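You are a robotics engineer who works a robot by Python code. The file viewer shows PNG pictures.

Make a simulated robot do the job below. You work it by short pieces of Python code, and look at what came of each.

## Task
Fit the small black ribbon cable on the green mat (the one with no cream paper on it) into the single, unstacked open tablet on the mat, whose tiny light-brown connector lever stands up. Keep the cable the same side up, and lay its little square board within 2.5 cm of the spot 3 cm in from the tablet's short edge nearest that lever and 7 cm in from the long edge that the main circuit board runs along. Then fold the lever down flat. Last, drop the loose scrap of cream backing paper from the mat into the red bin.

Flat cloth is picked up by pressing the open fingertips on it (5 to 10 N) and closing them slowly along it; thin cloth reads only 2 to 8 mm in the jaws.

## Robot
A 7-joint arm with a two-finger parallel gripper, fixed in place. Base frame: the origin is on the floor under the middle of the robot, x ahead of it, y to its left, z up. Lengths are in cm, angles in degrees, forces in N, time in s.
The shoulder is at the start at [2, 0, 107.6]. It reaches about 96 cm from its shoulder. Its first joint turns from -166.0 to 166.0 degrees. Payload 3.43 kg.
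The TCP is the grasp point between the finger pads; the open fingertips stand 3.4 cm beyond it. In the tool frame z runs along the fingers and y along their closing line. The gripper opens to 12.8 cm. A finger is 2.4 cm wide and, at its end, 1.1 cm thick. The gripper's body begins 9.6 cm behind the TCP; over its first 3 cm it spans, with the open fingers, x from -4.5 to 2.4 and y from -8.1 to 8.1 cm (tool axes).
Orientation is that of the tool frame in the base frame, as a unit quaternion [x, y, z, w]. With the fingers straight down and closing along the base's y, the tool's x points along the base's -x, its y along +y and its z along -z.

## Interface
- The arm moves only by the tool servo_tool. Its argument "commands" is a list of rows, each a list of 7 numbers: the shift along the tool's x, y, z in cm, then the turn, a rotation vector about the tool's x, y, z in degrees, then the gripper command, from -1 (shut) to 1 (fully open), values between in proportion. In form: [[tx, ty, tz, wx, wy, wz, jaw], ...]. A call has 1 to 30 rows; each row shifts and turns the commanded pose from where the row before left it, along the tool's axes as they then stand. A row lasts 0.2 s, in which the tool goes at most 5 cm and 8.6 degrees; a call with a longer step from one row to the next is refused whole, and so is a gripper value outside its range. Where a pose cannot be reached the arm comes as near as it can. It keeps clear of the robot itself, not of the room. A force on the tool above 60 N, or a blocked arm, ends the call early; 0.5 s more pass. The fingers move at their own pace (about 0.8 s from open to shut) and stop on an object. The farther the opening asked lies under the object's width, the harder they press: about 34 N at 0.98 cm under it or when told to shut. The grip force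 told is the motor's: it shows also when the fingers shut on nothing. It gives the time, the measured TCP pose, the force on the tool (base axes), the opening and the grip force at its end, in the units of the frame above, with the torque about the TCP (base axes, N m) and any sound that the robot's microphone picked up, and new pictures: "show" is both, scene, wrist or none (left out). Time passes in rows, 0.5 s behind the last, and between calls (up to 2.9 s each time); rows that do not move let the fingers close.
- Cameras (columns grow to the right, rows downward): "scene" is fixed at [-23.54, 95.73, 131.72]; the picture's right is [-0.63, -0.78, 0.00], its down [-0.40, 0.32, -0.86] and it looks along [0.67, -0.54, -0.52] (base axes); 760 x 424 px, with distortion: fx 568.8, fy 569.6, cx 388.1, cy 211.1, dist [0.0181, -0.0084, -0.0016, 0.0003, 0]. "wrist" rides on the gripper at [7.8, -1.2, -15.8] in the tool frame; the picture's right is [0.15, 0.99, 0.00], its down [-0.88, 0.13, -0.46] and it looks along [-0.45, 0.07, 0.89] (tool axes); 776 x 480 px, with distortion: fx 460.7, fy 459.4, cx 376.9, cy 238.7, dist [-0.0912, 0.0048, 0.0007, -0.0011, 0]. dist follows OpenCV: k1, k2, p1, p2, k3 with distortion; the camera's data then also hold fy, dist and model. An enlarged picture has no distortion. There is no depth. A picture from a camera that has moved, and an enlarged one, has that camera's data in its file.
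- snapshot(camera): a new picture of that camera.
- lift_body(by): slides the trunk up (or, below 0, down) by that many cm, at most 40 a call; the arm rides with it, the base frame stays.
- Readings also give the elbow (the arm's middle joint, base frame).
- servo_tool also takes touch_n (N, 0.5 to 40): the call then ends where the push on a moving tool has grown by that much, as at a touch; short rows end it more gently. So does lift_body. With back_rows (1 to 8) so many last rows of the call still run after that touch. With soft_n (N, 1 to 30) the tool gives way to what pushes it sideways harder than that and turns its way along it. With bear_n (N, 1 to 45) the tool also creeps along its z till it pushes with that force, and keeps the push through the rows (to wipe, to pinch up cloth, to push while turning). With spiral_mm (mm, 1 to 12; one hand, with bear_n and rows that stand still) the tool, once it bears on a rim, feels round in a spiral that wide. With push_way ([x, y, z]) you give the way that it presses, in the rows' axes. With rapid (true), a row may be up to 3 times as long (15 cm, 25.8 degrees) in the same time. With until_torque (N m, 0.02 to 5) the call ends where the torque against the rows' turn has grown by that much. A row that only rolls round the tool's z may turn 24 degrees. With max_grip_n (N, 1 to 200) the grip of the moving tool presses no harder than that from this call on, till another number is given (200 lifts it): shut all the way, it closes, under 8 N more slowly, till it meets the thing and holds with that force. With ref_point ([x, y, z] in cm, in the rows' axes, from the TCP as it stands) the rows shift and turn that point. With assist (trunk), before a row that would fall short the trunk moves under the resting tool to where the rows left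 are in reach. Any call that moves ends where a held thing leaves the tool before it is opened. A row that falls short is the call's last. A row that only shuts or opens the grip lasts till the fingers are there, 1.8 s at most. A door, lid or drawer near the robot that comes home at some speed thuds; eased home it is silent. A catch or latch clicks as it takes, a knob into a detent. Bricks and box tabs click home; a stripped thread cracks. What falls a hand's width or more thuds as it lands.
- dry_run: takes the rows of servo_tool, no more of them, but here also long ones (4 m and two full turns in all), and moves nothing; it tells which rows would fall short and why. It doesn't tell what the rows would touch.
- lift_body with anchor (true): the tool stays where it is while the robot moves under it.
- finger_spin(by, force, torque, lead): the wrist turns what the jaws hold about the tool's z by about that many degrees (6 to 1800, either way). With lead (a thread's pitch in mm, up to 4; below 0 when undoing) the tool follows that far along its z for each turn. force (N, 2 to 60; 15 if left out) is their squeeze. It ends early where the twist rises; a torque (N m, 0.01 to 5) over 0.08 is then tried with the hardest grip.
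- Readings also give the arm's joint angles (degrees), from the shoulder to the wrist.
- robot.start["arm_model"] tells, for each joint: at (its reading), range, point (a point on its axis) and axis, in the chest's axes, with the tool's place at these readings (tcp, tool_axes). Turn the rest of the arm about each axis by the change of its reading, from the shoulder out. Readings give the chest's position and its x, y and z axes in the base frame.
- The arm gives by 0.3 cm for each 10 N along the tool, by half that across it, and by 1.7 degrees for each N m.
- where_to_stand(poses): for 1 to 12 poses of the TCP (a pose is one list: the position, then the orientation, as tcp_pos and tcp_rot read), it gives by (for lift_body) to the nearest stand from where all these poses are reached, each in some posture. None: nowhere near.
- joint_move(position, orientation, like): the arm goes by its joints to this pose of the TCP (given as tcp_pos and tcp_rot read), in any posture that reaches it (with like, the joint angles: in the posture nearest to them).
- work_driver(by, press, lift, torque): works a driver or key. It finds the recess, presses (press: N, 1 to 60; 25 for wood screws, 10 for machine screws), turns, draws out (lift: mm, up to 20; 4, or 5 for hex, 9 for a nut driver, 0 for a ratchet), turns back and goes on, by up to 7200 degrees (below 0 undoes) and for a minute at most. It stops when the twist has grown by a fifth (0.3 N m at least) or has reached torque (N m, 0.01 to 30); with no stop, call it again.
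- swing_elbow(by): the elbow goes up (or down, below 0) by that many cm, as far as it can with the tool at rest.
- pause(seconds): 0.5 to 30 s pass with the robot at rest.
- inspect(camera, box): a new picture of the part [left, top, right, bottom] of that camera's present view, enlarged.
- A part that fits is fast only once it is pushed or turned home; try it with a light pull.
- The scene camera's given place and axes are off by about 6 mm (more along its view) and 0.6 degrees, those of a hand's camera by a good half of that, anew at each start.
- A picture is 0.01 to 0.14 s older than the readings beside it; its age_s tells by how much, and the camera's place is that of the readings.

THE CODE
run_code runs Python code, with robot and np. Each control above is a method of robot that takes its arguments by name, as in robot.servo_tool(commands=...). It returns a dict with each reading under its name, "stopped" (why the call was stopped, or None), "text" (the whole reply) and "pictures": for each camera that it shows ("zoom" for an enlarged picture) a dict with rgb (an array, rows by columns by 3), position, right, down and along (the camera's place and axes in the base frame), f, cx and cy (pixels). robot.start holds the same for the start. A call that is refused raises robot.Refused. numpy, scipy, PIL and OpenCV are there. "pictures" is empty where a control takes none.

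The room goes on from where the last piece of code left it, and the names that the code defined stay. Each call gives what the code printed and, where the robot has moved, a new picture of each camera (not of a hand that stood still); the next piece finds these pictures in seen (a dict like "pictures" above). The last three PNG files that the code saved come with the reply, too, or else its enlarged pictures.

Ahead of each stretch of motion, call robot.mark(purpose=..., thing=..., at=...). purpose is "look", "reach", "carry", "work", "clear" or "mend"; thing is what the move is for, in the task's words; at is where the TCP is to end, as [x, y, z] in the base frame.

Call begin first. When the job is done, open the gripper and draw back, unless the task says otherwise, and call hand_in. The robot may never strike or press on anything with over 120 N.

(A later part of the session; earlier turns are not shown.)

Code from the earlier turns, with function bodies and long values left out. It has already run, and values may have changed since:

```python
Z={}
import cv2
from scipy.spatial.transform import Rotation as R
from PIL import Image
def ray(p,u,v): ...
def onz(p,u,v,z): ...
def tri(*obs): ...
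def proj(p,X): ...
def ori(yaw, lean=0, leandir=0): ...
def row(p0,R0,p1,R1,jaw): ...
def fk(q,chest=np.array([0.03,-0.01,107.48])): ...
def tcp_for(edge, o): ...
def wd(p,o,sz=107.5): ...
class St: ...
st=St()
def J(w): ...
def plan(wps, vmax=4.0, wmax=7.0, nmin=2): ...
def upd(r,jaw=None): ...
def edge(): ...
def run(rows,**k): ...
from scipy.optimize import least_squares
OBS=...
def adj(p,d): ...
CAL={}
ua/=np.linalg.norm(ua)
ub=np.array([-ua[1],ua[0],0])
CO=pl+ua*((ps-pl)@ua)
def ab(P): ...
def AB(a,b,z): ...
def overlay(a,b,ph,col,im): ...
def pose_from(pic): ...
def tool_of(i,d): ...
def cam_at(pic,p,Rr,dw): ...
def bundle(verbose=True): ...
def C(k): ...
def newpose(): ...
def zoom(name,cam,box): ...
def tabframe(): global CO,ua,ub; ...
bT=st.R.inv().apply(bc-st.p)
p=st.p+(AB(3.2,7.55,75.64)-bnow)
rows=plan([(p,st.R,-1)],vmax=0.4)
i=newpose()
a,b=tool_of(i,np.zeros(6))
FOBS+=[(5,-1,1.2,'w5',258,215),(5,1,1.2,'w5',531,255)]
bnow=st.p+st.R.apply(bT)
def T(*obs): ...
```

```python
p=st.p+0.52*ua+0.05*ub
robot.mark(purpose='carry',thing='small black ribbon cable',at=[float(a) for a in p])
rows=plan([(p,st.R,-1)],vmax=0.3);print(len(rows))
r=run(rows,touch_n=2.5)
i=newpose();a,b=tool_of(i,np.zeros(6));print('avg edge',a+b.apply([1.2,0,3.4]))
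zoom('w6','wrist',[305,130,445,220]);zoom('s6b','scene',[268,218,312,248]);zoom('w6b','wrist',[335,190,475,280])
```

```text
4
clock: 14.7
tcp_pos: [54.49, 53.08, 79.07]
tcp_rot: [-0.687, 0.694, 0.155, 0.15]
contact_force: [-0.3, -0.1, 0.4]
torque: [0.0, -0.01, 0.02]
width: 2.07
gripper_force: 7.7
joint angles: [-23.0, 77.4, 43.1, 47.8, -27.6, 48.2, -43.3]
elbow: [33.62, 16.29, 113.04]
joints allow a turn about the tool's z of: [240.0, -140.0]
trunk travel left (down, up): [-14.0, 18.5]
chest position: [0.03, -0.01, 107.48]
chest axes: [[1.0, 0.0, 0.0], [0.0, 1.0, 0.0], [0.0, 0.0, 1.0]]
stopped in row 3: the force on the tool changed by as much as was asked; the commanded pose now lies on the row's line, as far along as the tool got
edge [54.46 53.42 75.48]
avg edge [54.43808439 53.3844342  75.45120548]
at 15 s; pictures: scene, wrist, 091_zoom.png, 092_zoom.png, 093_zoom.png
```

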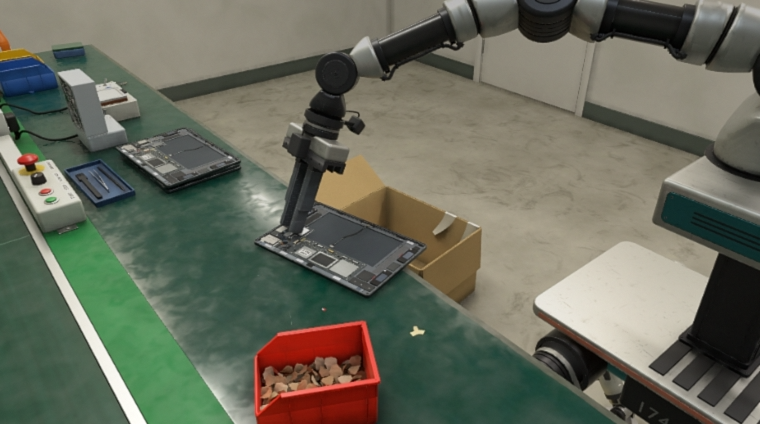

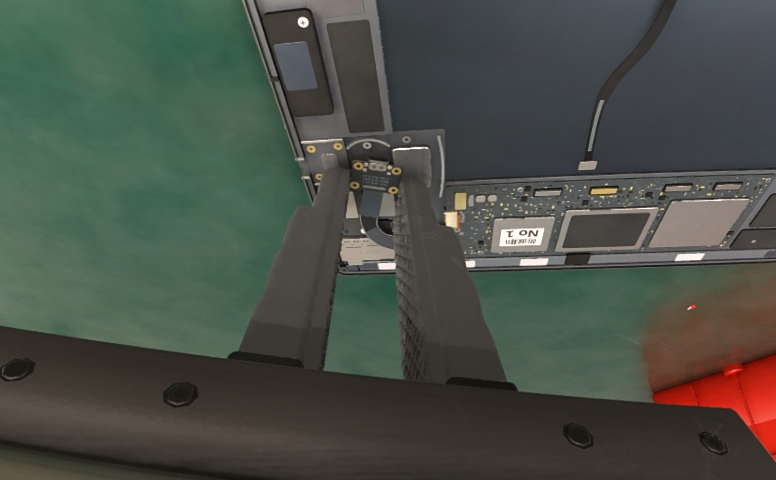

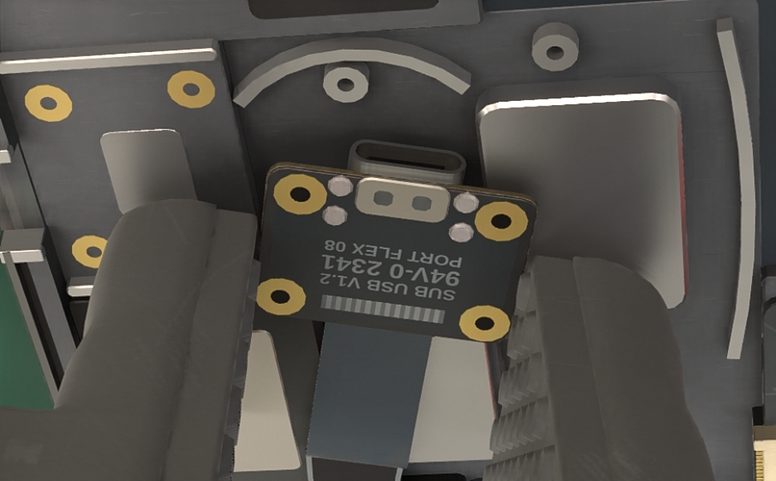

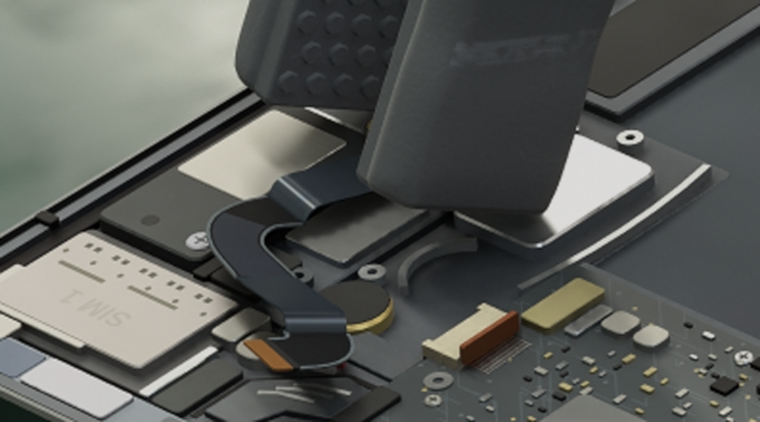

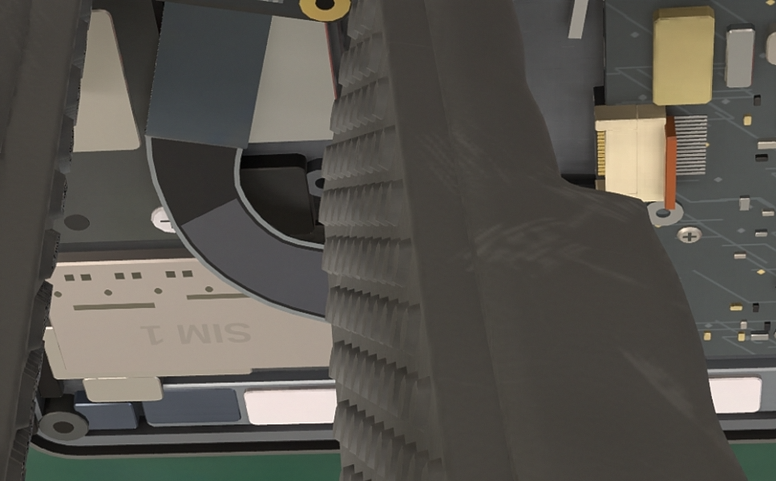

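```python
st.p,st.R=tool_of(6,np.zeros(6))
p=st.p+np.array([0,-0.3,2.6])
robot.mark(purpose='clear',thing='small black ribbon cable',at=[float(a) for a in p])
st.jaw=J(2.8)
rows=[[0,0,0,0,0,0,J(2.8)]]*2+plan([(p,st.R,J(2.8))],vmax=0.8)
r=run(rows)
i=newpose();a,b=tool_of(i,np.zeros(6));print('avg edge',a+b.apply([1.2,0,3.4]))
zoom('w7','wrist',[300,105,480,225]);zoom('s7b','scene',[266,212,322,250])
```

```text
clock: 17.4
tcp_pos: [54.59, 52.71, 81.72]
tcp_rot: [-0.69, 0.691, 0.155, 0.15]
contact_force: [-0.8, -0.6, 0.3]
torque: [0.02, 0.01, 0.02]
width: 2.84
gripper_force: 0.1
joint angles: [-22.3, 74.8, 43.6, 49.0, -27.0, 49.8, -43.3]
elbow: [33.9, 15.7, 114.45]
joints allow a turn about the tool's z of: [240.0, -140.0]
trunk travel left (down, up): [-14.0, 18.5]
chest position: [0.03, -0.01, 107.48]
chest axes: [[1.0, 0.0, 0.0], [0.0, 1.0, 0.0], [0.0, 0.0, 1.0]]
edge [54.56 53.05 78.13]
avg edge [54.52900286 53.05205468 78.17625248]
at 17 s; pictures: scene, wrist, 097_zoom.png, 098_zoom.png
```

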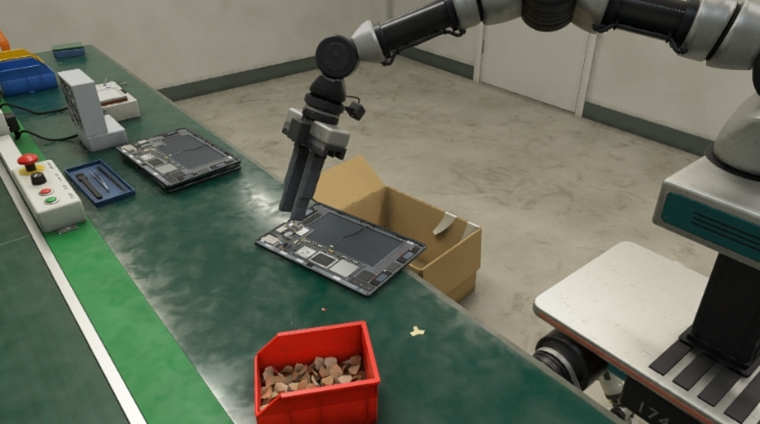

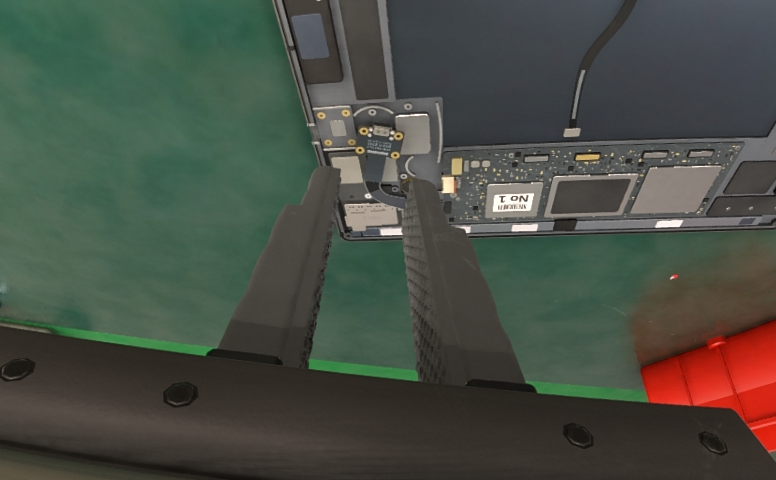

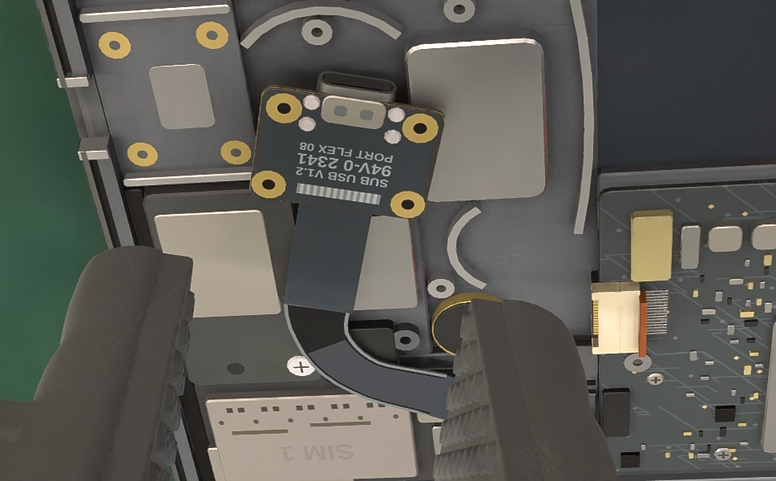

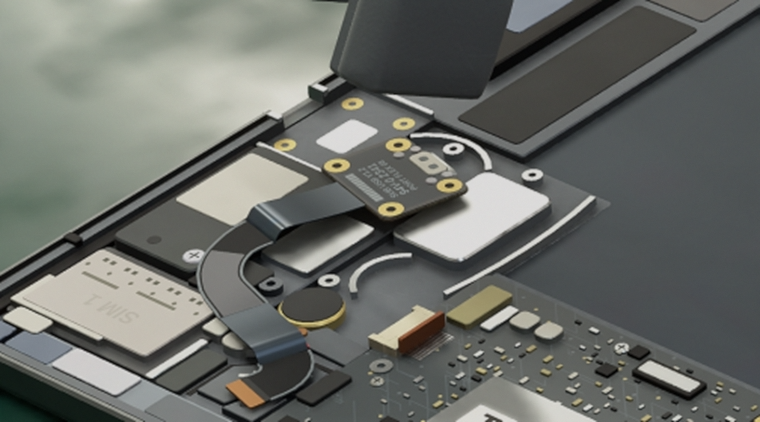

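```python
NEW={'r1':((211.5,35.5),(404,124)),'r3':((114.5,45),(352.5,104)),'r4':((142.5,154),(285,146)),'h1':((458.5,9),(532,175)),'h7':((317,32),(454,148.5)),'h2':((441,288),(329,280.5)),'h3':((637.5,363),(380,366)),'h6':((405,340),(270,284)),'scr':((301,366),(194,256)),'sc2':((655.5,379),(377,381))}
for n,(a,b) in NEW.items(): OBS['n_'+n]=[('w7',*a),('s7b',*b)]
FOBS+=[(7,-1,1.2,'w7',192,259),(7,1,1.2,'w7',469,299)]
bundle(False);tabframe();X=CAL['X']
A_=np.array([X[n] for n in NEW]);B_=np.array([X['n_'+n] for n in NEW]);print((B_-A_).round(2))
def fit2d(A_,B_):
    a=A_[:,:2]-A_[:,:2].mean(0);b=B_[:,:2]-B_[:,:2].mean(0)
    th=np.arctan2((a[:,0]*b[:,1]-a[:,1]*b[:,0]).sum(),(a*b).sum());Rz=R.from_euler('z',th)
    return Rz,B_.mean(0)-Rz.apply(A_.mean(0)),np.degrees(th)
Rz,tz,th=fit2d(A_,B_);print('turn',th)
LEV={}
for n,obs in {'top_l':[('w_lever',333,236),('s_lever',425,196),('w1_tab',184,102),('w4_lev',406,236)],'top_r':[('w_lever',440,228),('s_lever',368,232),('w1_tab',268,124),('w4_lev',405,353)],'bot_l':[('w_lever',331,223),('s_lever',425,216),('w1_tab',196,88),('w4_lev',404,208)],'ear_r':[('w_lever',445,279),('s_lever',319,229),('w1_tab',285,149),('w4_lev',286,349)],'ear_l':[('w_lever',327,289),('s_lever',386,182),('w1_tab',193,125),('w4_lev',284,213)],'gold':[('w_lever',311,199),('w4_lev',459,186),('s_lever',461,210)]}.items():
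    t=T(*obs);print(n,t);LEV[n]=Rz.apply(t[0])+tz
CO=Rz.apply(CO)+tz;ua=Rz.apply(ua);ub=Rz.apply(ub)
bs=[T(('w7',*a),('s7b',*b)) for a,b in [((284,108),(398,145)),((420,128),(449,185.5)),((268,184.5),(337,165.5)),((408,204.5),(391,209.5))]]
for b in bs: print(b)
print('board ab',np.mean([b[2] for b in bs],0));print(LEV)
print('hump2',[ab(onz(C('s7b'),u,v,75.9)).round(2) for u,v in [(300,335),(255,352)]],[ab(onz(C('s7b'),u,v,75.55)).round(2) for u,v in [(313,362),(226,386),(250,408)]])
```

```text
cost 18.717766368888334 
ds [-0.2  -0.37  0.75 -0.11  0.6   0.42] 
dw [ 0.21 -0.04  0.78 -0.    0.11 -0.04] 
df [-0.01  0.07  0.  ] zm 74.96
[[-0.02 -0.02  0.03 -0.01 -0.01  0.05]
 [-0.01  0.02  0.01 -0.01 -0.   -0.02]
 [ 0.07 -0.04  0.08  0.03 -0.03 -0.02]
 [-0.03 -0.03 -0.03  0.    0.    0.  ]
 [-0.02  0.05 -0.    0.02  0.02 -0.04]
 [ 0.02  0.03 -0.06 -0.02  0.02 -0.01]
 [ 0.   -0.    0.    0.    0.   -0.  ]
 [-0.02 -0.01 -0.03 -0.01 -0.    0.02]]
corner [55.8010783  61.4774532  75.70300045] spot [54.65797586 53.94795675 75.70300045]
[[-0.2  -0.08  0.01]
 [-0.2  -0.09  0.02]
 [-0.2  -0.08  0.  ]
 [-0.2  -0.07  0.01]
 [-0.2  -0.08  0.02]
 [-0.19 -0.07  0.  ]
 [-0.19 -0.05  0.01]
 [-0.19 -0.06  0.01]
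 [-0.19 -0.08  0.  ]
 [-0.19 -0.06  0.01]]
turn -0.1992770418093962
top_l ([50.6, 55.12, 75.71], [0.01, 0.01, 0.01, 0.01], [6.63, 4.85])
top_r ([50.35, 56.04, 75.73], [0.02, 0.02, 0.02, 0.0], [6.64, 3.89])
bot_l ([50.6, 55.14, 75.46], [0.02, 0.02, 0.01, 0.01], [6.63, 4.83])
ear_r ([50.99, 56.27, 75.58], [0.01, 0.02, 0.03, 0.02], [5.97, 3.83])
ear_l ([51.27, 55.22, 75.58], [0.01, 0.01, 0.01, 0.02], [5.96, 4.92])
gold ([50.35, 54.85, 75.54], [0.01, 0.01, 0.02], [6.94, 5.04])
([55.23, 52.93, 75.62], [0.0, 0.0], [2.49, 8.11])
([53.65, 52.94, 75.62], [0.0, 0.0], [4.02, 7.7])
([55.29, 54.06, 75.66], [0.01, 0.01], [2.15, 7.03])
([53.6, 54.07, 75.66], [0.0, 0.0], [3.79, 6.6])
board ab [3.1125 7.36  ]
{'top_l': array([50.40786011, 55.06015362, 75.72137747]), 'top_r': array([50.16106141, 55.98101756, 75.74137747]), 'bot_l': array([50.40792967, 55.0801535 , 75.47137747]), 'ear_r': array([50.80185749, 56.20879023, 75.59137747]), 'ear_l': array([51.07820386, 55.15782273, 75.59137747]), 'gold': array([50.15692255, 54.79102476, 75.55137747])}
hump2 [array([5.42, 2.92]), array([5.19, 2.17])] [array([5.73, 2.85]), array([5.1 , 1.59]), array([5.83, 1.39])]
at 17 s; pictures: none, as the robot has not moved
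```

```python
st.p,st.R=CAL['T'][7]
yaw=np.degrees(np.arctan2(-ua[1],-ua[0]));print(yaw)
oL=ori(yaw,25,yaw);om=ori(yaw+12,25,yaw+12);om0=ori(55,25,55)
wps=[(tcp_for(AB(4.7,5.9,78.2),om0),om0,J(1.0)),(tcp_for(AB(5.9,4.5,77.3),om),om,-1),(tcp_for(AB(6.15,4.15,76.3),oL),oL,-1)]
rows=plan(wps,vmax=0.6,wmax=7);dr=robot.dry_run(commands=rows)['text'];print(len(rows),dr)
if dr.startswith('every'):
    robot.mark(purpose='reach',thing='connector lever',at=[float(a) for a in tcp_for(AB(6.3,4.15,75.65),oL)])
    r=run(rows)
    i=newpose();a,b=tool_of(i,np.zeros(6));e=a+b.apply([1.2,0,3.4]);print('avg edge',e,ab(e),b.apply([0,1,0]))
    zoom('w8','wrist',[320,130,440,205]);zoom('s8','scene',[276,224,320,252])
```

```text
14.366782742482325
13 every row is in reach
clock: 20.4
tcp_pos: [50.33, 55.81, 79.87]
tcp_rot: [-0.119, 0.969, 0.027, 0.214]
contact_force: [0.0, -0.5, -0.5]
torque: [0.03, 0.01, 0.03]
width: 0.03
gripper_force: 14.1
joint angles: [-55.8, 65.9, -3.0, 57.9, -21.3, 39.0, 55.5]
elbow: [21.3, 28.14, 119.02]
joints allow a turn about the tool's z of: [150.0, -240.0]
trunk travel left (down, up): [-14.0, 18.5]
chest position: [0.03, -0.01, 107.48]
chest axes: [[1.0, 0.0, -0.0001], [0.0, 1.0, 0.0], [0.0001, 0.0, 1.0]]
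edge [50.66 55.9  76.28]
avg edge [50.63381907 55.83306802 76.26335049] [6.22210688 4.15238682] [-0.24293549  0.97004059  0.00189759]
at 20 s; pictures: scene, wrist, 103_zoom.png, 104_zoom.png
```

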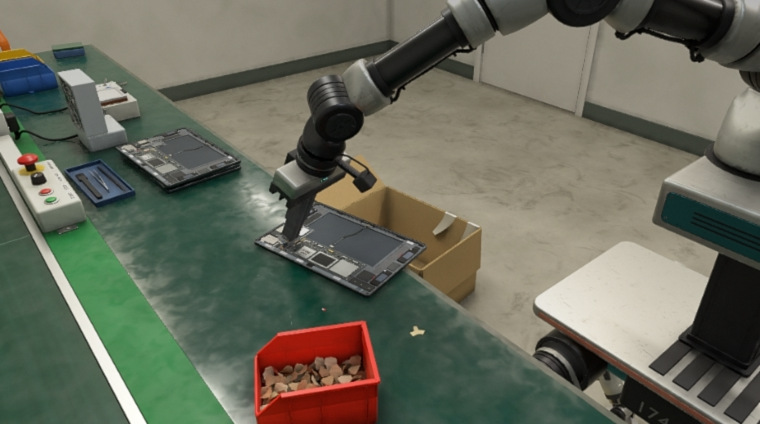

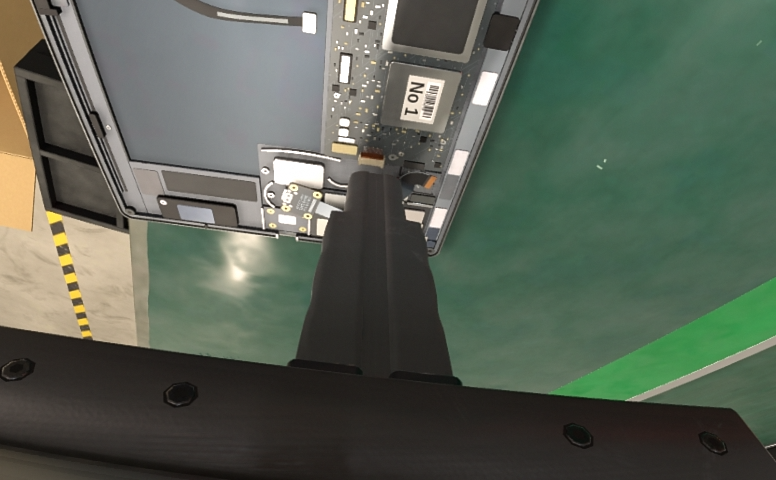

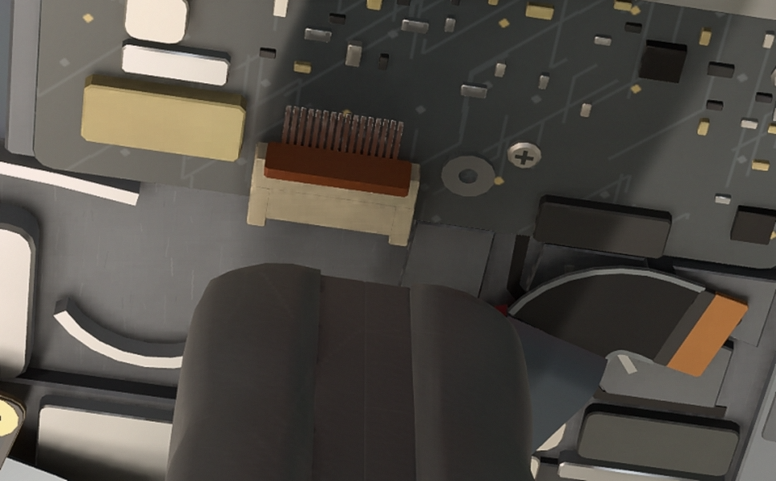

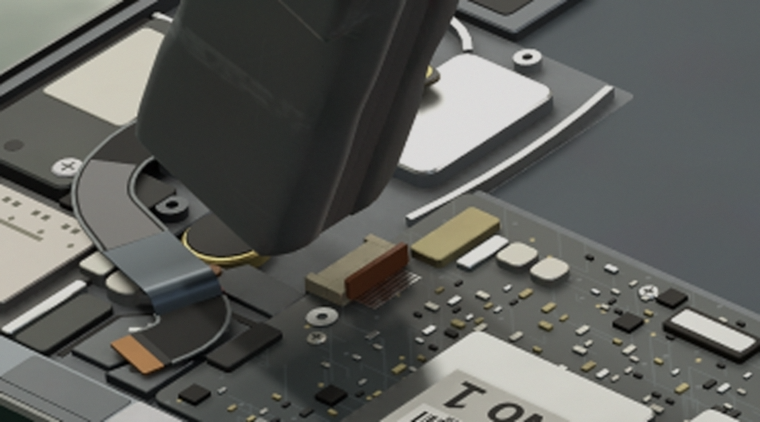

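```python
OBS['n_h3']+=[('w8',468,176),('s8',322,317)];OBS['n_sc2']+=[('w8',524,155),('s8',317,338)];OBS['n_h1'].append(('s8',527,57.5))
OBS['n_chip']=[('w8',662,64),('s8',331,393),('w7',725,415)]
zoom('w8b','wrist',[250,150,370,235])
for n in ['n_r1','n_r3','n_r4','n_h1','n_h7']: print(n,proj(C('w8b'),CAL['X'][n]).round(1))
```

```text
n_r1 [177.8 347.4]
n_r3 [189.1 426.7]
n_r4 [358.8 447.7]
n_h1 [146.2 120.9]
n_h7 [177.2 257.4]
at 20 s; pictures: 106_zoom.png
```

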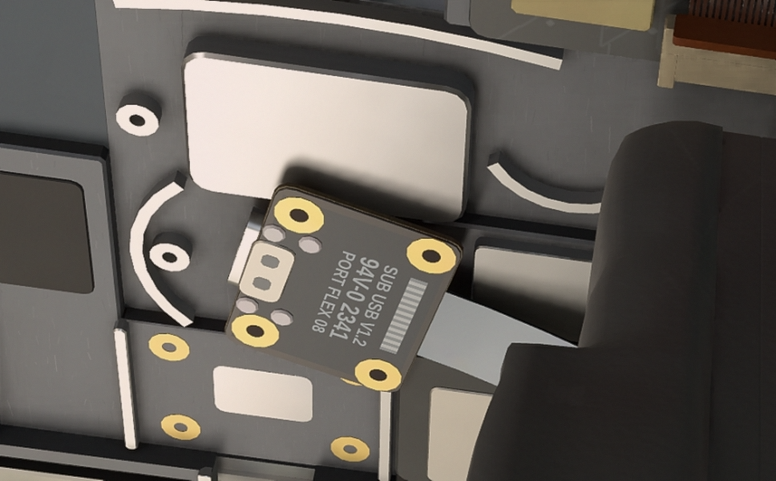

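```python
del OBS['n_chip']
for n,uv in {'n_r1':(169,347),'n_r3':(181,427),'n_r4':(350,449),'n_h1':(137,120),'n_h7':(169,257)}.items(): OBS[n].append(('w8b',*uv))
bundle(False);X=CAL['X']
st.p,st.R=CAL['T'][8];e=edge();print('edge',e,ab(e),proj(C('w8'),e),proj(C('s8'),e))
print('h3',X['n_h3'],ab(X['n_h3']))
print('finger notch L',T(('w8',321,270),('s8',357,214)))
print('lever top r',T(('w8',410,187),('s8',353,279)),'top l',T(('w8',264,172),('s8',407,246)))
print('ear r',T(('w8',406,245),('s8',305,275)))
```

```text
cost 20.179632079752178 
ds [-0.23 -0.34  0.74 -0.09  0.62  0.43] 
dw [ 0.21 -0.03  0.78  0.    0.1  -0.05] 
df [-0.01  0.07  0.  ] zm 74.96
[[-0.02 -0.03  0.03 -0.02 -0.01  0.06]
 [-0.01  0.02  0.01 -0.   -0.   -0.01]
 [ 0.07 -0.04  0.08  0.04 -0.03 -0.01]
 [-0.02 -0.03 -0.03  0.    0.    0.  ]
 [-0.03  0.05  0.    0.02  0.01 -0.04]
 [ 0.02  0.02 -0.06 -0.02  0.02 -0.01]
 [-0.   -0.   -0.   -0.   -0.   -0.  ]
 [-0.02 -0.03 -0.02 -0.01 -0.    0.02]
 [ 0.    0.05 -0.02 -0.01  0.   -0.02]]
edge [50.63402002 55.88199339 76.24198617] [6.20977245 4.10504135] [365.01306481 281.27302363] [330.91366657 226.54537807]
h3 [50.14464266 56.38490607 75.46470092] [6.55905873 3.49642779]
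finger notch L ([50.59, 55.55, 76.31], [0.01, 0.01], [6.33, 4.42])
lever top r ([50.09, 55.96, 75.84], [0.0, 0.0], [6.72, 3.89]) top l ([50.43, 55.04, 75.74], [0.02, 0.02], [6.62, 4.87])
ear r ([50.76, 56.2, 75.63], [0.01, 0.01], [6.01, 3.83])
at 20 s; pictures: none, as the robot has not moved
```

```python
p=st.p+(AB(6.25,4.2,75.66)-edge())
rows=plan([(p,st.R,-1)],vmax=0.2);print(len(rows))
r=run(rows,touch_n=2)
i=newpose();a,b=tool_of(i,np.zeros(6));e=a+b.apply([1.2,0,3.4]);print('avg edge',e,ab(e))
zoom('w9b','wrist',[250,150,370,235]);zoom('w9','wrist',[320,130,440,205]);zoom('s9','scene',[276,224,320,252])
def track(k0,k1,u,v,h=22,s=160):
    A=cv2.cvtColor(Z[k0]['rgb'],cv2.COLOR_RGB2GRAY);B=cv2.cvtColor(Z[k1]['rgb'],cv2.COLOR_RGB2GRAY)
    u,v=int(u),int(v);t=A[v-h:v+h+1,u-h:u+h+1];x0,y0=max(0,u-s),max(0,v-s)
    m=cv2.matchTemplate(B[y0:v+s,x0:u+s],t,cv2.TM_CCOEFF_NORMED);_,mx,_,l=cv2.minMaxLoc(m)
    return l[0]+x0+h,l[1]+y0+h,round(mx,2)
for n in ['n_r1','n_r3','n_r4','n_h1','n_h7','n_h3','n_sc2']:
    for k,u,v in OBS[n]:
        if k in('w8','w8b','s8'): print(n,k,(u,v),track(k,k.replace('8','9'),u,v))
```

```text
5
clock: 21.5
tcp_pos: [50.37, 55.71, 79.25]
tcp_rot: [-0.12, 0.969, 0.027, 0.214]
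contact_force: [-0.2, 0.3, 0.8]
torque: [0.01, 0.0, -0.01]
width: 0.03
gripper_force: 14.5
joint angles: [-55.9, 66.3, -3.1, 58.1, -21.4, 38.4, 55.8]
elbow: [21.36, 28.11, 118.65]
joints allow a turn about the tool's z of: [150.0, -240.0]
trunk travel left (down, up): [-14.0, 18.5]
chest position: [0.03, -0.01, 107.48]
chest axes: [[1.0, 0.0, 0.0001], [0.0, 1.0, 0.0001], [-0.0001, -0.0001, 1.0]]
edge [50.7  55.8  75.66]
avg edge [50.67453292 55.74521869 75.64708174] [6.20446417 4.24759111]
n_r1 w8b (169, 347) (166, 405, 0.97)
n_r3 w8b (181, 427) (167, 405, 0.78)
n_r4 w8b (350, 449) (234, 458, 0.73)
n_h1 s8 (527, 57.5) (527, 57, 1.0)
n_h1 w8b (137, 120) (134, 181, 0.98)
n_h7 w8b (169, 257) (166, 316, 0.99)
n_h3 w8 (468, 176) (475, 248, 0.94)
n_h3 s8 (322, 317) (322, 317, 0.71)
n_sc2 w8 (524, 155) (532, 228, 0.98)
n_sc2 s8 (317, 338) (317, 338, 0.74)
at 22 s; pictures: scene, wrist, 109_zoom.png, 110_zoom.png, 111_zoom.png
```

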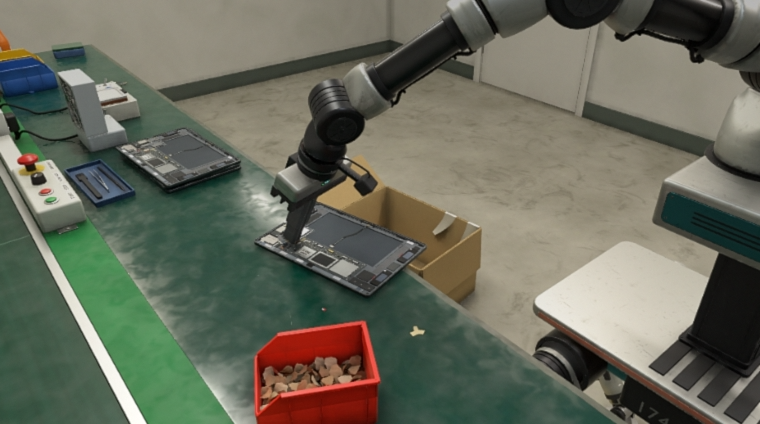

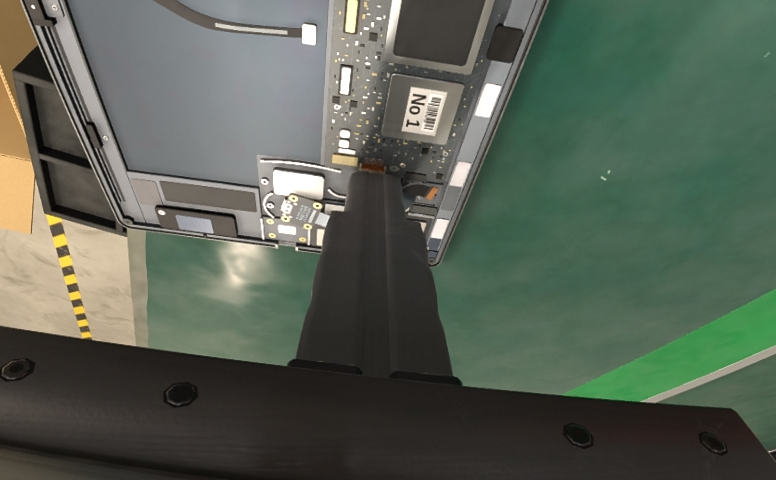

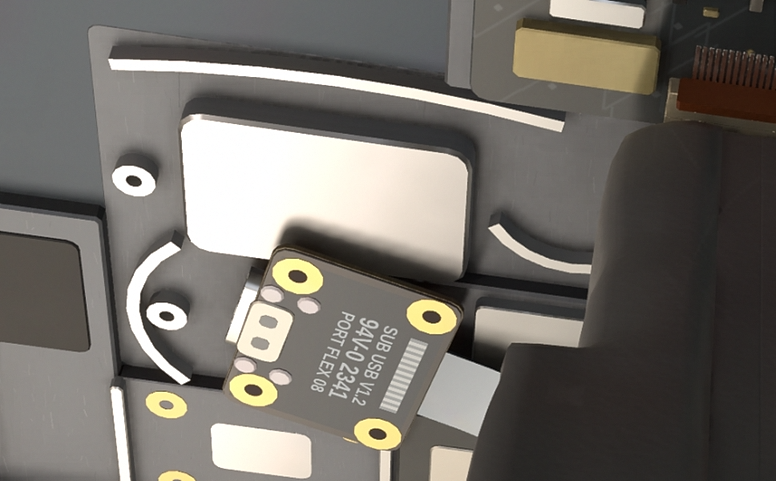

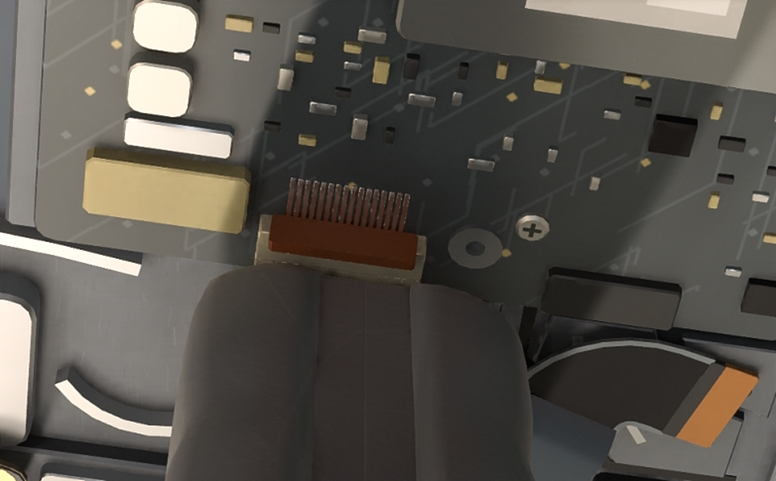

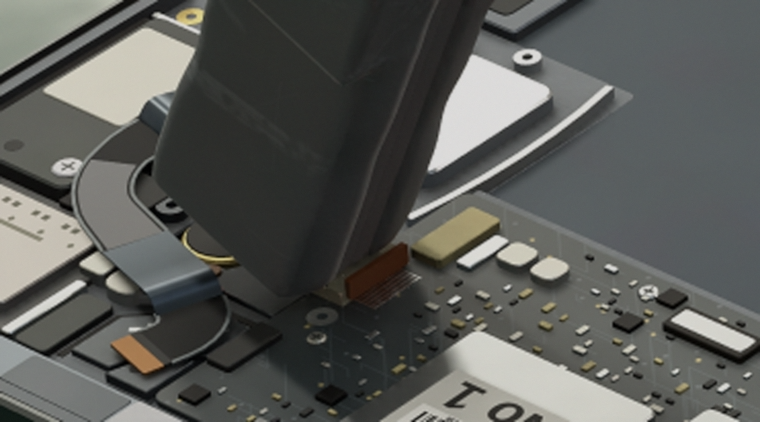

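```python
for n,k,uv in [('n_r1','w9b',(166,405)),('n_h1','w9b',(134,181)),('n_h7','w9b',(166,316)),('n_h3','w9',(475,248)),('n_sc2','w9',(532,228))]: OBS[n].append((k,*uv))
bundle(False);st.p,st.R=CAL['T'][9];e=edge();print('edge',e,ab(e),'h3',CAL['X']['n_h3'])
p=st.p+ua*(6.78-ab(e)[0])
robot.mark(purpose='work',thing='connector lever',at=[float(a) for a in p+[0,0,-0.13]])
rows=plan([(p,st.R,-1)],vmax=0.12);print(len(rows))
r=run(rows,touch_n=2.5)
i=newpose();a,b=tool_of(i,np.zeros(6));e=a+b.apply([1.2,0,3.4]);print('avg edge',e,ab(e))
zoom('w10','wrist',[320,130,440,205]);zoom('s10','scene',[276,224,320,252])
```

```text
cost 21.816345248491512 
ds [-0.23 -0.33  0.73 -0.07  0.62  0.42] 
dw [ 0.22 -0.03  0.77  0.01  0.09 -0.06] 
df [-0.01  0.07 -0.  ] zm 74.97
[[-0.02 -0.03  0.04 -0.02 -0.02  0.06]
 [-0.    0.02  0.01 -0.   -0.01 -0.01]
 [ 0.08 -0.05  0.09  0.04 -0.03 -0.02]
 [-0.02 -0.03 -0.03  0.    0.    0.  ]
 [-0.03  0.05  0.01  0.02  0.01 -0.04]
 [ 0.02  0.02 -0.05 -0.02  0.02 -0.01]
 [-0.    0.   -0.    0.    0.   -0.  ]
 [ 0.   -0.03 -0.03  0.    0.    0.01]
 [ 0.03  0.04 -0.03 -0.01 -0.   -0.04]
 [-0.08  0.01 -0.01  0.    0.01  0.03]]
edge [50.59759198 55.75955403 75.64079678] [6.27544195 4.21461285] h3 [50.16969007 56.36691058 75.46140139]
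7
clock: 23.0
tcp_pos: [50.05, 55.67, 79.34]
tcp_rot: [-0.12, 0.969, 0.026, 0.214]
contact_force: [-0.4, 0.0, 1.5]
torque: [0.02, -0.01, -0.02]
width: 0.03
gripper_force: 14.0
joint angles: [-55.9, 66.1, -3.2, 58.4, -21.4, 38.4, 55.8]
elbow: [21.54, 28.22, 118.61]
joints allow a turn about the tool's z of: [150.0, -240.0]
trunk travel left (down, up): [-14.0, 18.5]
chest position: [0.02, -0.01, 107.48]
chest axes: [[1.0, 0.0, 0.0001], [0.0, 1.0, 0.0], [-0.0001, 0.0, 1.0]]
stopped in row 5: the force on the tool changed by as much as was asked; the commanded pose now lies on the row's line, as far along as the tool got
edge [50.38 55.75 75.75]
avg edge [50.43443693 55.73509295 75.74009157] [6.43956417 4.19782558]
at 23 s; pictures: scene, wrist, 115_zoom.png, 116_zoom.png
```

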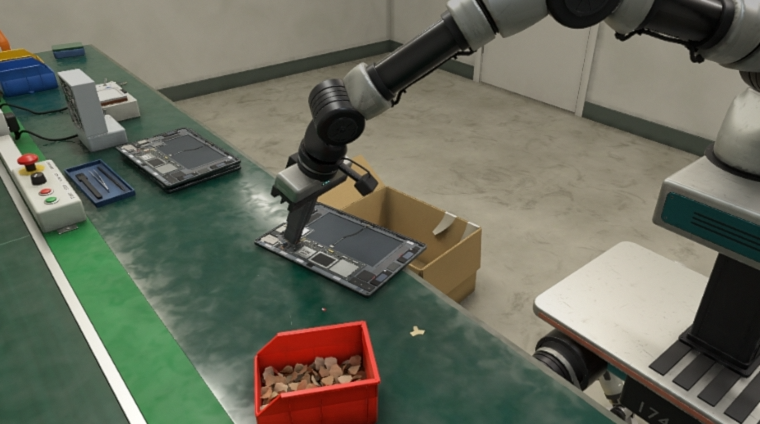

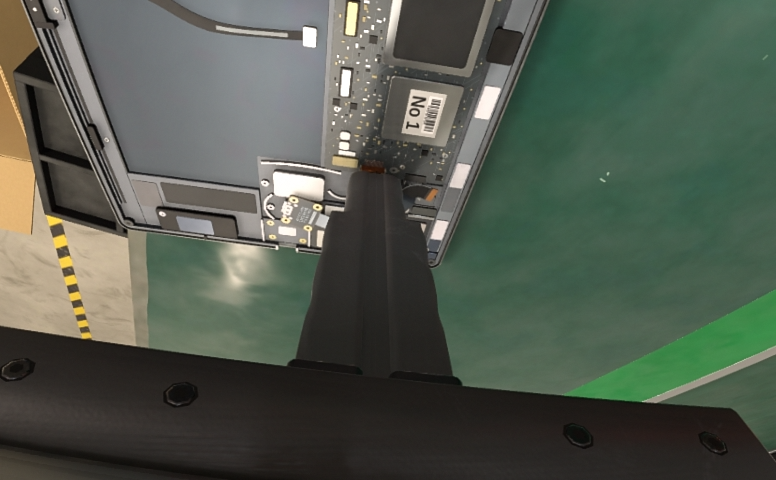

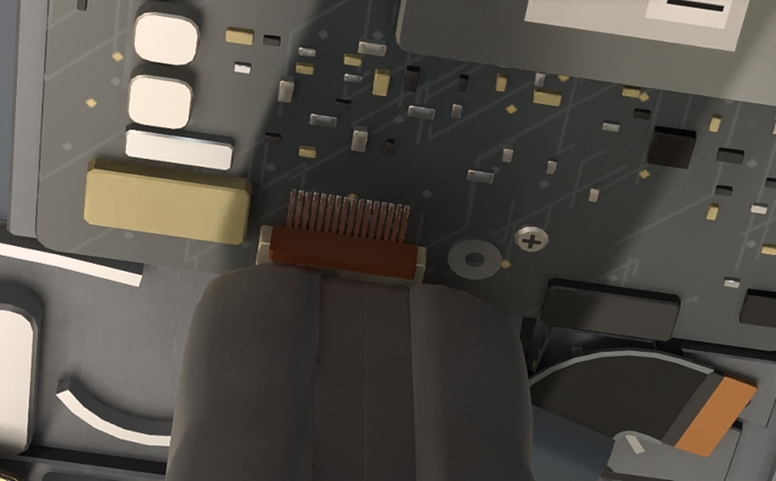

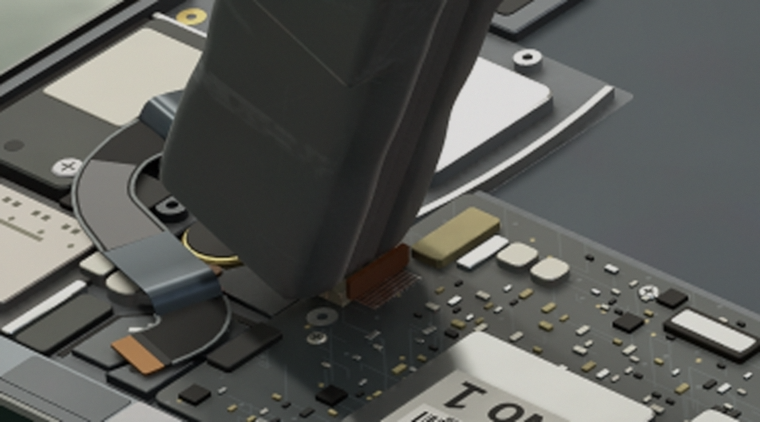

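```python
r=robot.pause(seconds=1.0);print(r['text'])
zoom('w10b','wrist',[250,150,370,235])
for n in ['n_r1','n_h1','n_h7','n_h3','n_sc2']:
    for k,u,v in list(OBS[n]):
        if k in('w9','w9b'):
            k1=k.replace('9','10');t=track(k,k1,u,v,s=60);print(n,t);OBS[n].append((k1,t[0],t[1]))
bundle(False)
for i in (9,10):
    st.p,st.R=CAL['T'][i];e=edge();print('edge',e,ab(e),'h3',CAL['X']['n_h3'])
print(track('s9','s10',341,80,h=30,s=70),track('s8','s9',325,40,h=30,s=90))
im=np.hstack([cv2.resize(Z[k]['rgb'][200:330,270:450],None,fx=3,fy=3,interpolation=cv2.INTER_CUBIC) for k in ['s9','s10']])
Image.fromarray((255*(im/255)**0.6).astype(np.uint8)).save('cmp.png')
```

```text
clock: 24.0
tcp_pos: [50.09, 55.67, 79.34]
tcp_rot: [-0.12, 0.969, 0.026, 0.214]
contact_force: [-0.5, 0.7, 0.4]
mean force: [-0.19, -0.23, 0.32]
torque: [-0.03, -0.01, 0.0]
width: 0.03
gripper_force: 14.3
joint angles: [-56.0, 66.2, -3.2, 58.3, -21.4, 38.3, 55.8]
elbow: [21.66, 28.31, 118.73]
trunk travel left (down, up): [-14.0, 18.5]
chest position: [0.03, -0.01, 107.48]
chest axes: [[1.0, 0.0, 0.0], [0.0, 1.0, 0.0], [0.0, 0.0, 1.0]]
n_r1 (168, 409, 0.99)
n_h1 (136, 186, 0.99)
n_h7 (168, 320, 0.99)
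n_h3 (475, 259, 0.98)
n_sc2 (531, 239, 0.98)
cost 23.903372778574354 
ds [-0.23 -0.32  0.73 -0.07  0.62  0.43] 
dw [ 0.21 -0.04  0.77 -0.01  0.09 -0.06] 
df [-0.01  0.07  0.  ] zm 74.97
[[-0.02 -0.03  0.04 -0.02 -0.01  0.06]
 [-0.    0.02  0.01  0.   -0.   -0.01]
 [ 0.08 -0.05  0.09  0.04 -0.03 -0.01]
 [-0.02 -0.03 -0.03  0.    0.    0.  ]
 [-0.03  0.05  0.01  0.02  0.01 -0.04]
 [ 0.02  0.03 -0.05 -0.02  0.02 -0.01]
 [-0.    0.    0.    0.    0.   -0.  ]
 [-0.   -0.03 -0.02 -0.   -0.    0.02]
 [ 0.02  0.04 -0.02 -0.01  0.01 -0.02]
 [-0.09  0.02  0.01 -0.    0.02  0.06]
 [ 0.03 -0.01 -0.04  0.01 -0.02 -0.08]]
edge [50.58459649 55.76547408 75.65434188] [6.28656211 4.20565339] h3 [50.16025679 56.37542606 75.47190498]
edge [50.46455686 55.72316386 75.695826  ] [6.41334612 4.21685523] h3 [50.16025679 56.37542606 75.47190498]
(348, 82, 0.97) (341, 83, 0.96)
at 24 s; pictures: scene, wrist, cmp.png
```

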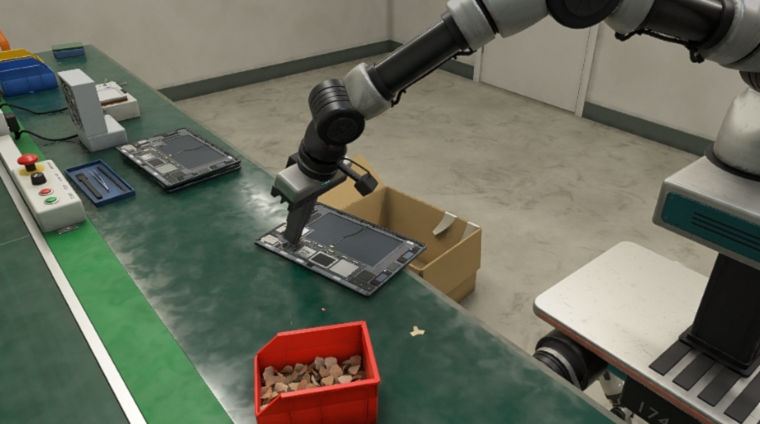

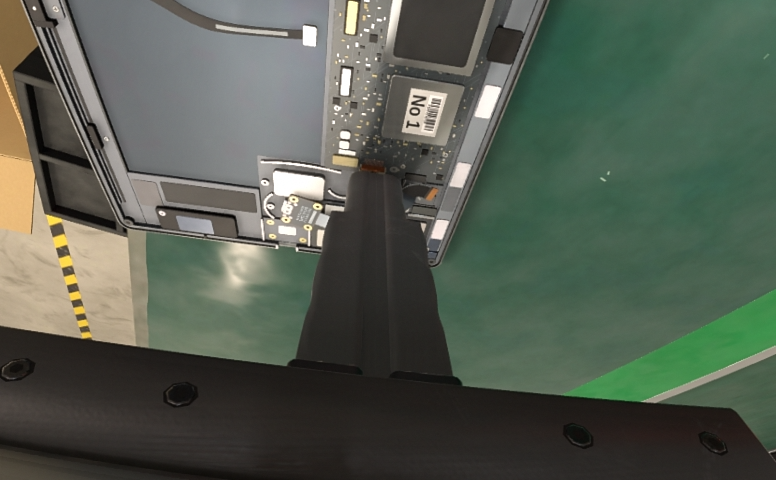

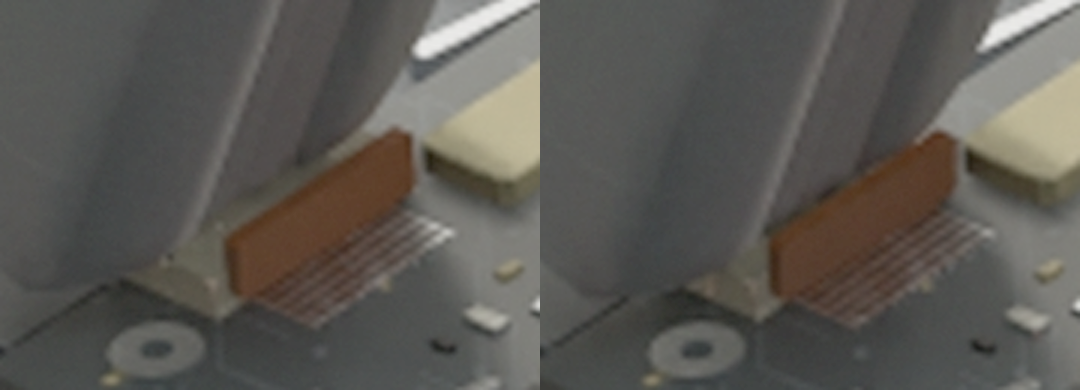

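```python
zoom('s_st2','scene',[137,147,155,158])
cs=C('s_st')
pts={'h3':(283,171),'h2':(301,104),'h6':(237,103),'scr':(183,73),'h1':(561,40),'h5':(420,39),'h7':(512,14)}
Xl={n:np.r_[ab(Rz.apply(CAL['X'][n])+tz),CAL['X'][n][2]] for n in pts}
def w_(x,P): return R.from_euler('z',x[3]).apply(P)+x[:3]
s=least_squares(lambda x:np.concatenate([proj(cs,w_(x,Xl[n]))-pts[n] for n in pts]),[100,60,1,3.2]);print(s.x,s.fun.round(1))
c2=C('s_st2');im=np.ascontiguousarray(Z['s_st2']['rgb']).copy()
for (a0,a1,z),col in [((6.6,6.88,75.54),(0,255,0)),((6.32,6.6,75.68),(0,128,255))]:
    cv2.polylines(im,[np.array([proj(c2,w_(s.x,[a,b,z])) for a,b in [(a0,3.88),(a1,3.88),(a1,4.85),(a0,4.85)]]).astype(np.int32)],True,col,1)
Image.fromarray(im).save('st.png')
```

```text
[106.98484995  68.18510466   1.46471458   3.21978081] [-0.7  0.4 -0.5  1.2  1.8 -1.6 -0.7 -1.   2.  -0.2  1.3  1.5 -3.2 -0.3]
at 24 s; pictures: st.png
```

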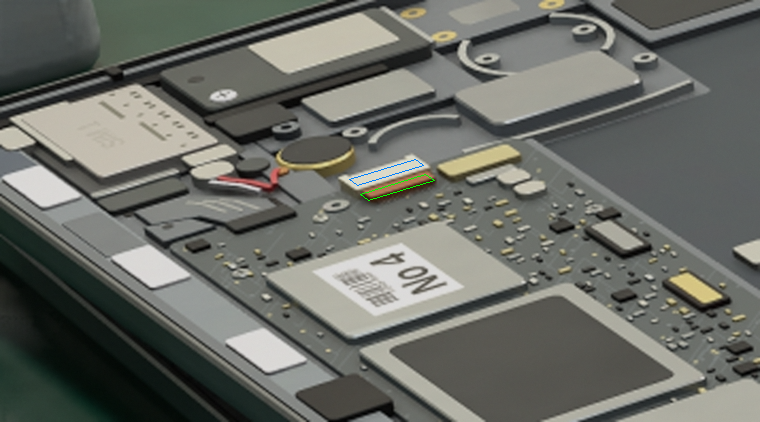

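```python
x0,y0,k=320,135,6
crop=cv2.resize(Z['s_st2']['rgb'][y0:y0+85,x0:x0+140],None,fx=k,fy=k,interpolation=cv2.INTER_CUBIC);im=crop.copy()
def P2(P): return (proj(c2,w_(s.x,P))-[x0,y0]+0.5)*k
for (a0,a1,b0,b1,z),col in [((5.96,6.56,3.82,4.92,75.62),(0,0,255)),((6.6,6.88,3.88,4.85,75.55),(0,255,0))]:
    cv2.polylines(im,[np.array([P2([a,b,z]) for a,b in [(a0,b0),(a1,b0),(a1,b1),(a0,b1)]]).astype(np.int32)],True,col,1)
Image.fromarray(np.vstack([crop,im])).save('st.png')
Image.fromarray(cv2.resize(Z['w4_lev']['rgb'][160:400,260:480],None,fx=3,fy=3,interpolation=cv2.INTER_CUBIC)).save('lv.png')
Image.fromarray(cv2.resize(Z['s_lever']['rgb'][165:280,300:460],None,fx=5,fy=5,interpolation=cv2.INTER_CUBIC)).save('lv2.png')
```

```text
at 24 s; pictures: st.png, lv.png, lv2.png
```

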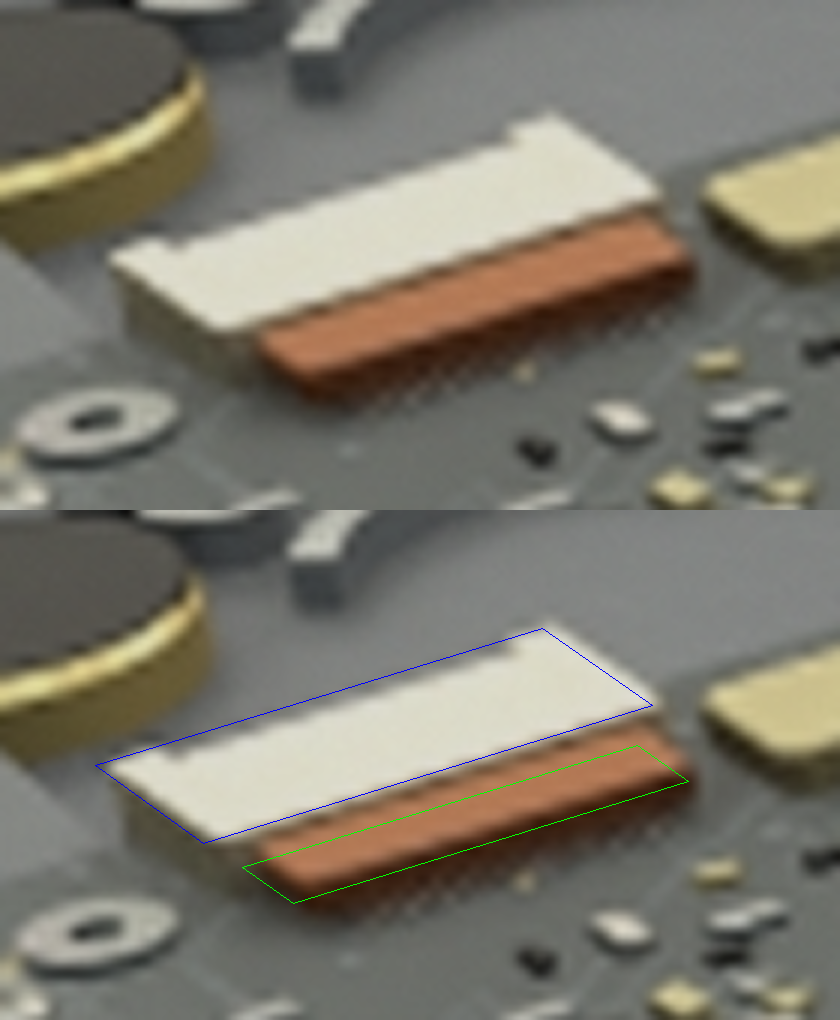

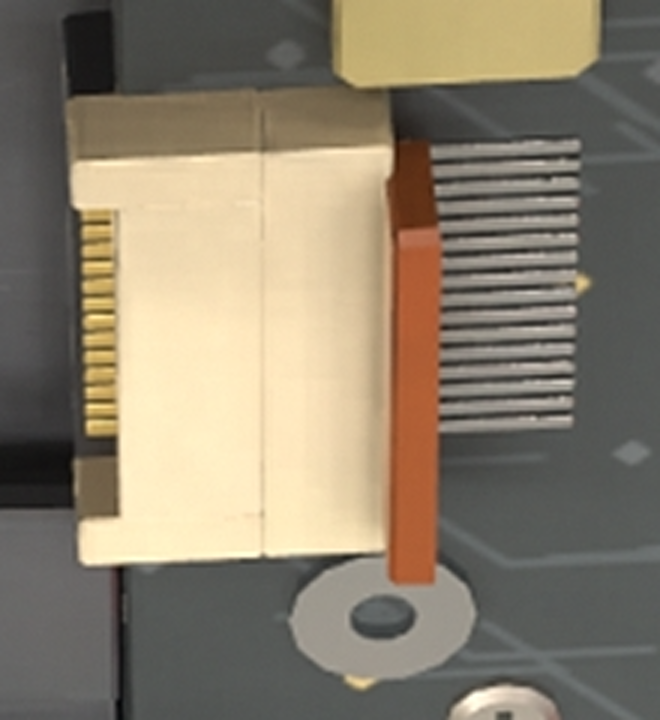

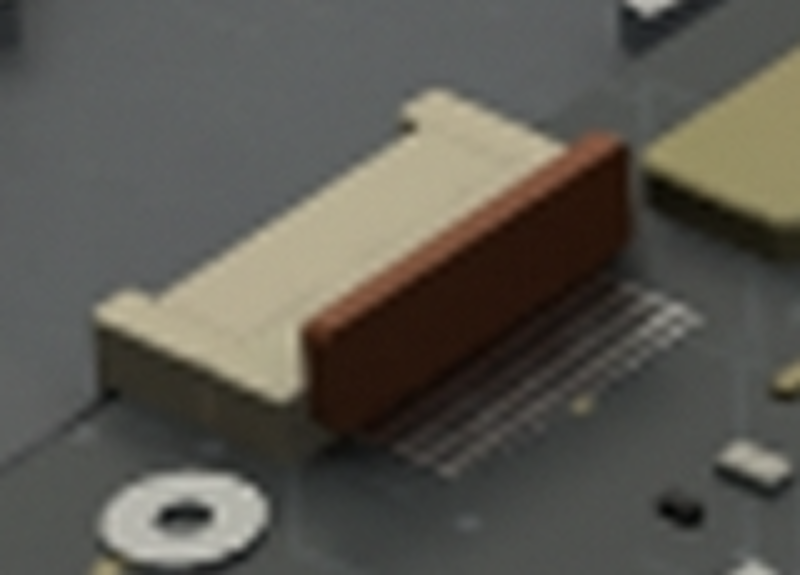

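```python
st.p,st.R=CAL['T'][10]
p=st.p+ua*0.36+[0,0,-0.03]
rows=plan([(p,st.R,-1)],vmax=0.08);print(len(rows))
r=run(rows+[[0,0,0,0,0,0,-1]]*2,touch_n=7)
i=newpose();a,b=tool_of(i,np.zeros(6));e=a+b.apply([1.2,0,3.4]);print('avg edge',e,ab(e))
zoom('w11','wrist',[320,130,440,205]);zoom('s11','scene',[276,224,320,252])
```

```text
7
clock: 25.9
tcp_pos: [49.92, 55.54, 79.24]
tcp_rot: [-0.12, 0.969, 0.026, 0.214]
contact_force: [1.3, 0.0, 1.0]
mean force: [0.63, 0.31, 0.87]
torque: [0.01, 0.01, 0.02]
width: 0.03
gripper_force: 13.8
joint angles: [-56.3, 65.8, -3.4, 59.3, -21.5, 37.9, 56.3]
elbow: [21.24, 28.32, 119.08]
joints allow a turn about the tool's z of: [150.0, -250.0]
trunk travel left (down, up): [-14.0, 18.5]
chest position: [0.03, -0.01, 107.48]
chest axes: [[1.0, 0.0, 0.0], [0.0, 1.0, 0.0], [0.0, 0.0, 1.0]]
edge [50.25 55.62 75.65]
avg edge [50.20178317 55.61646992 75.61248852] [6.69437592 4.25501095]
at 26 s; pictures: scene, wrist, 124_zoom.png, 125_zoom.png
```

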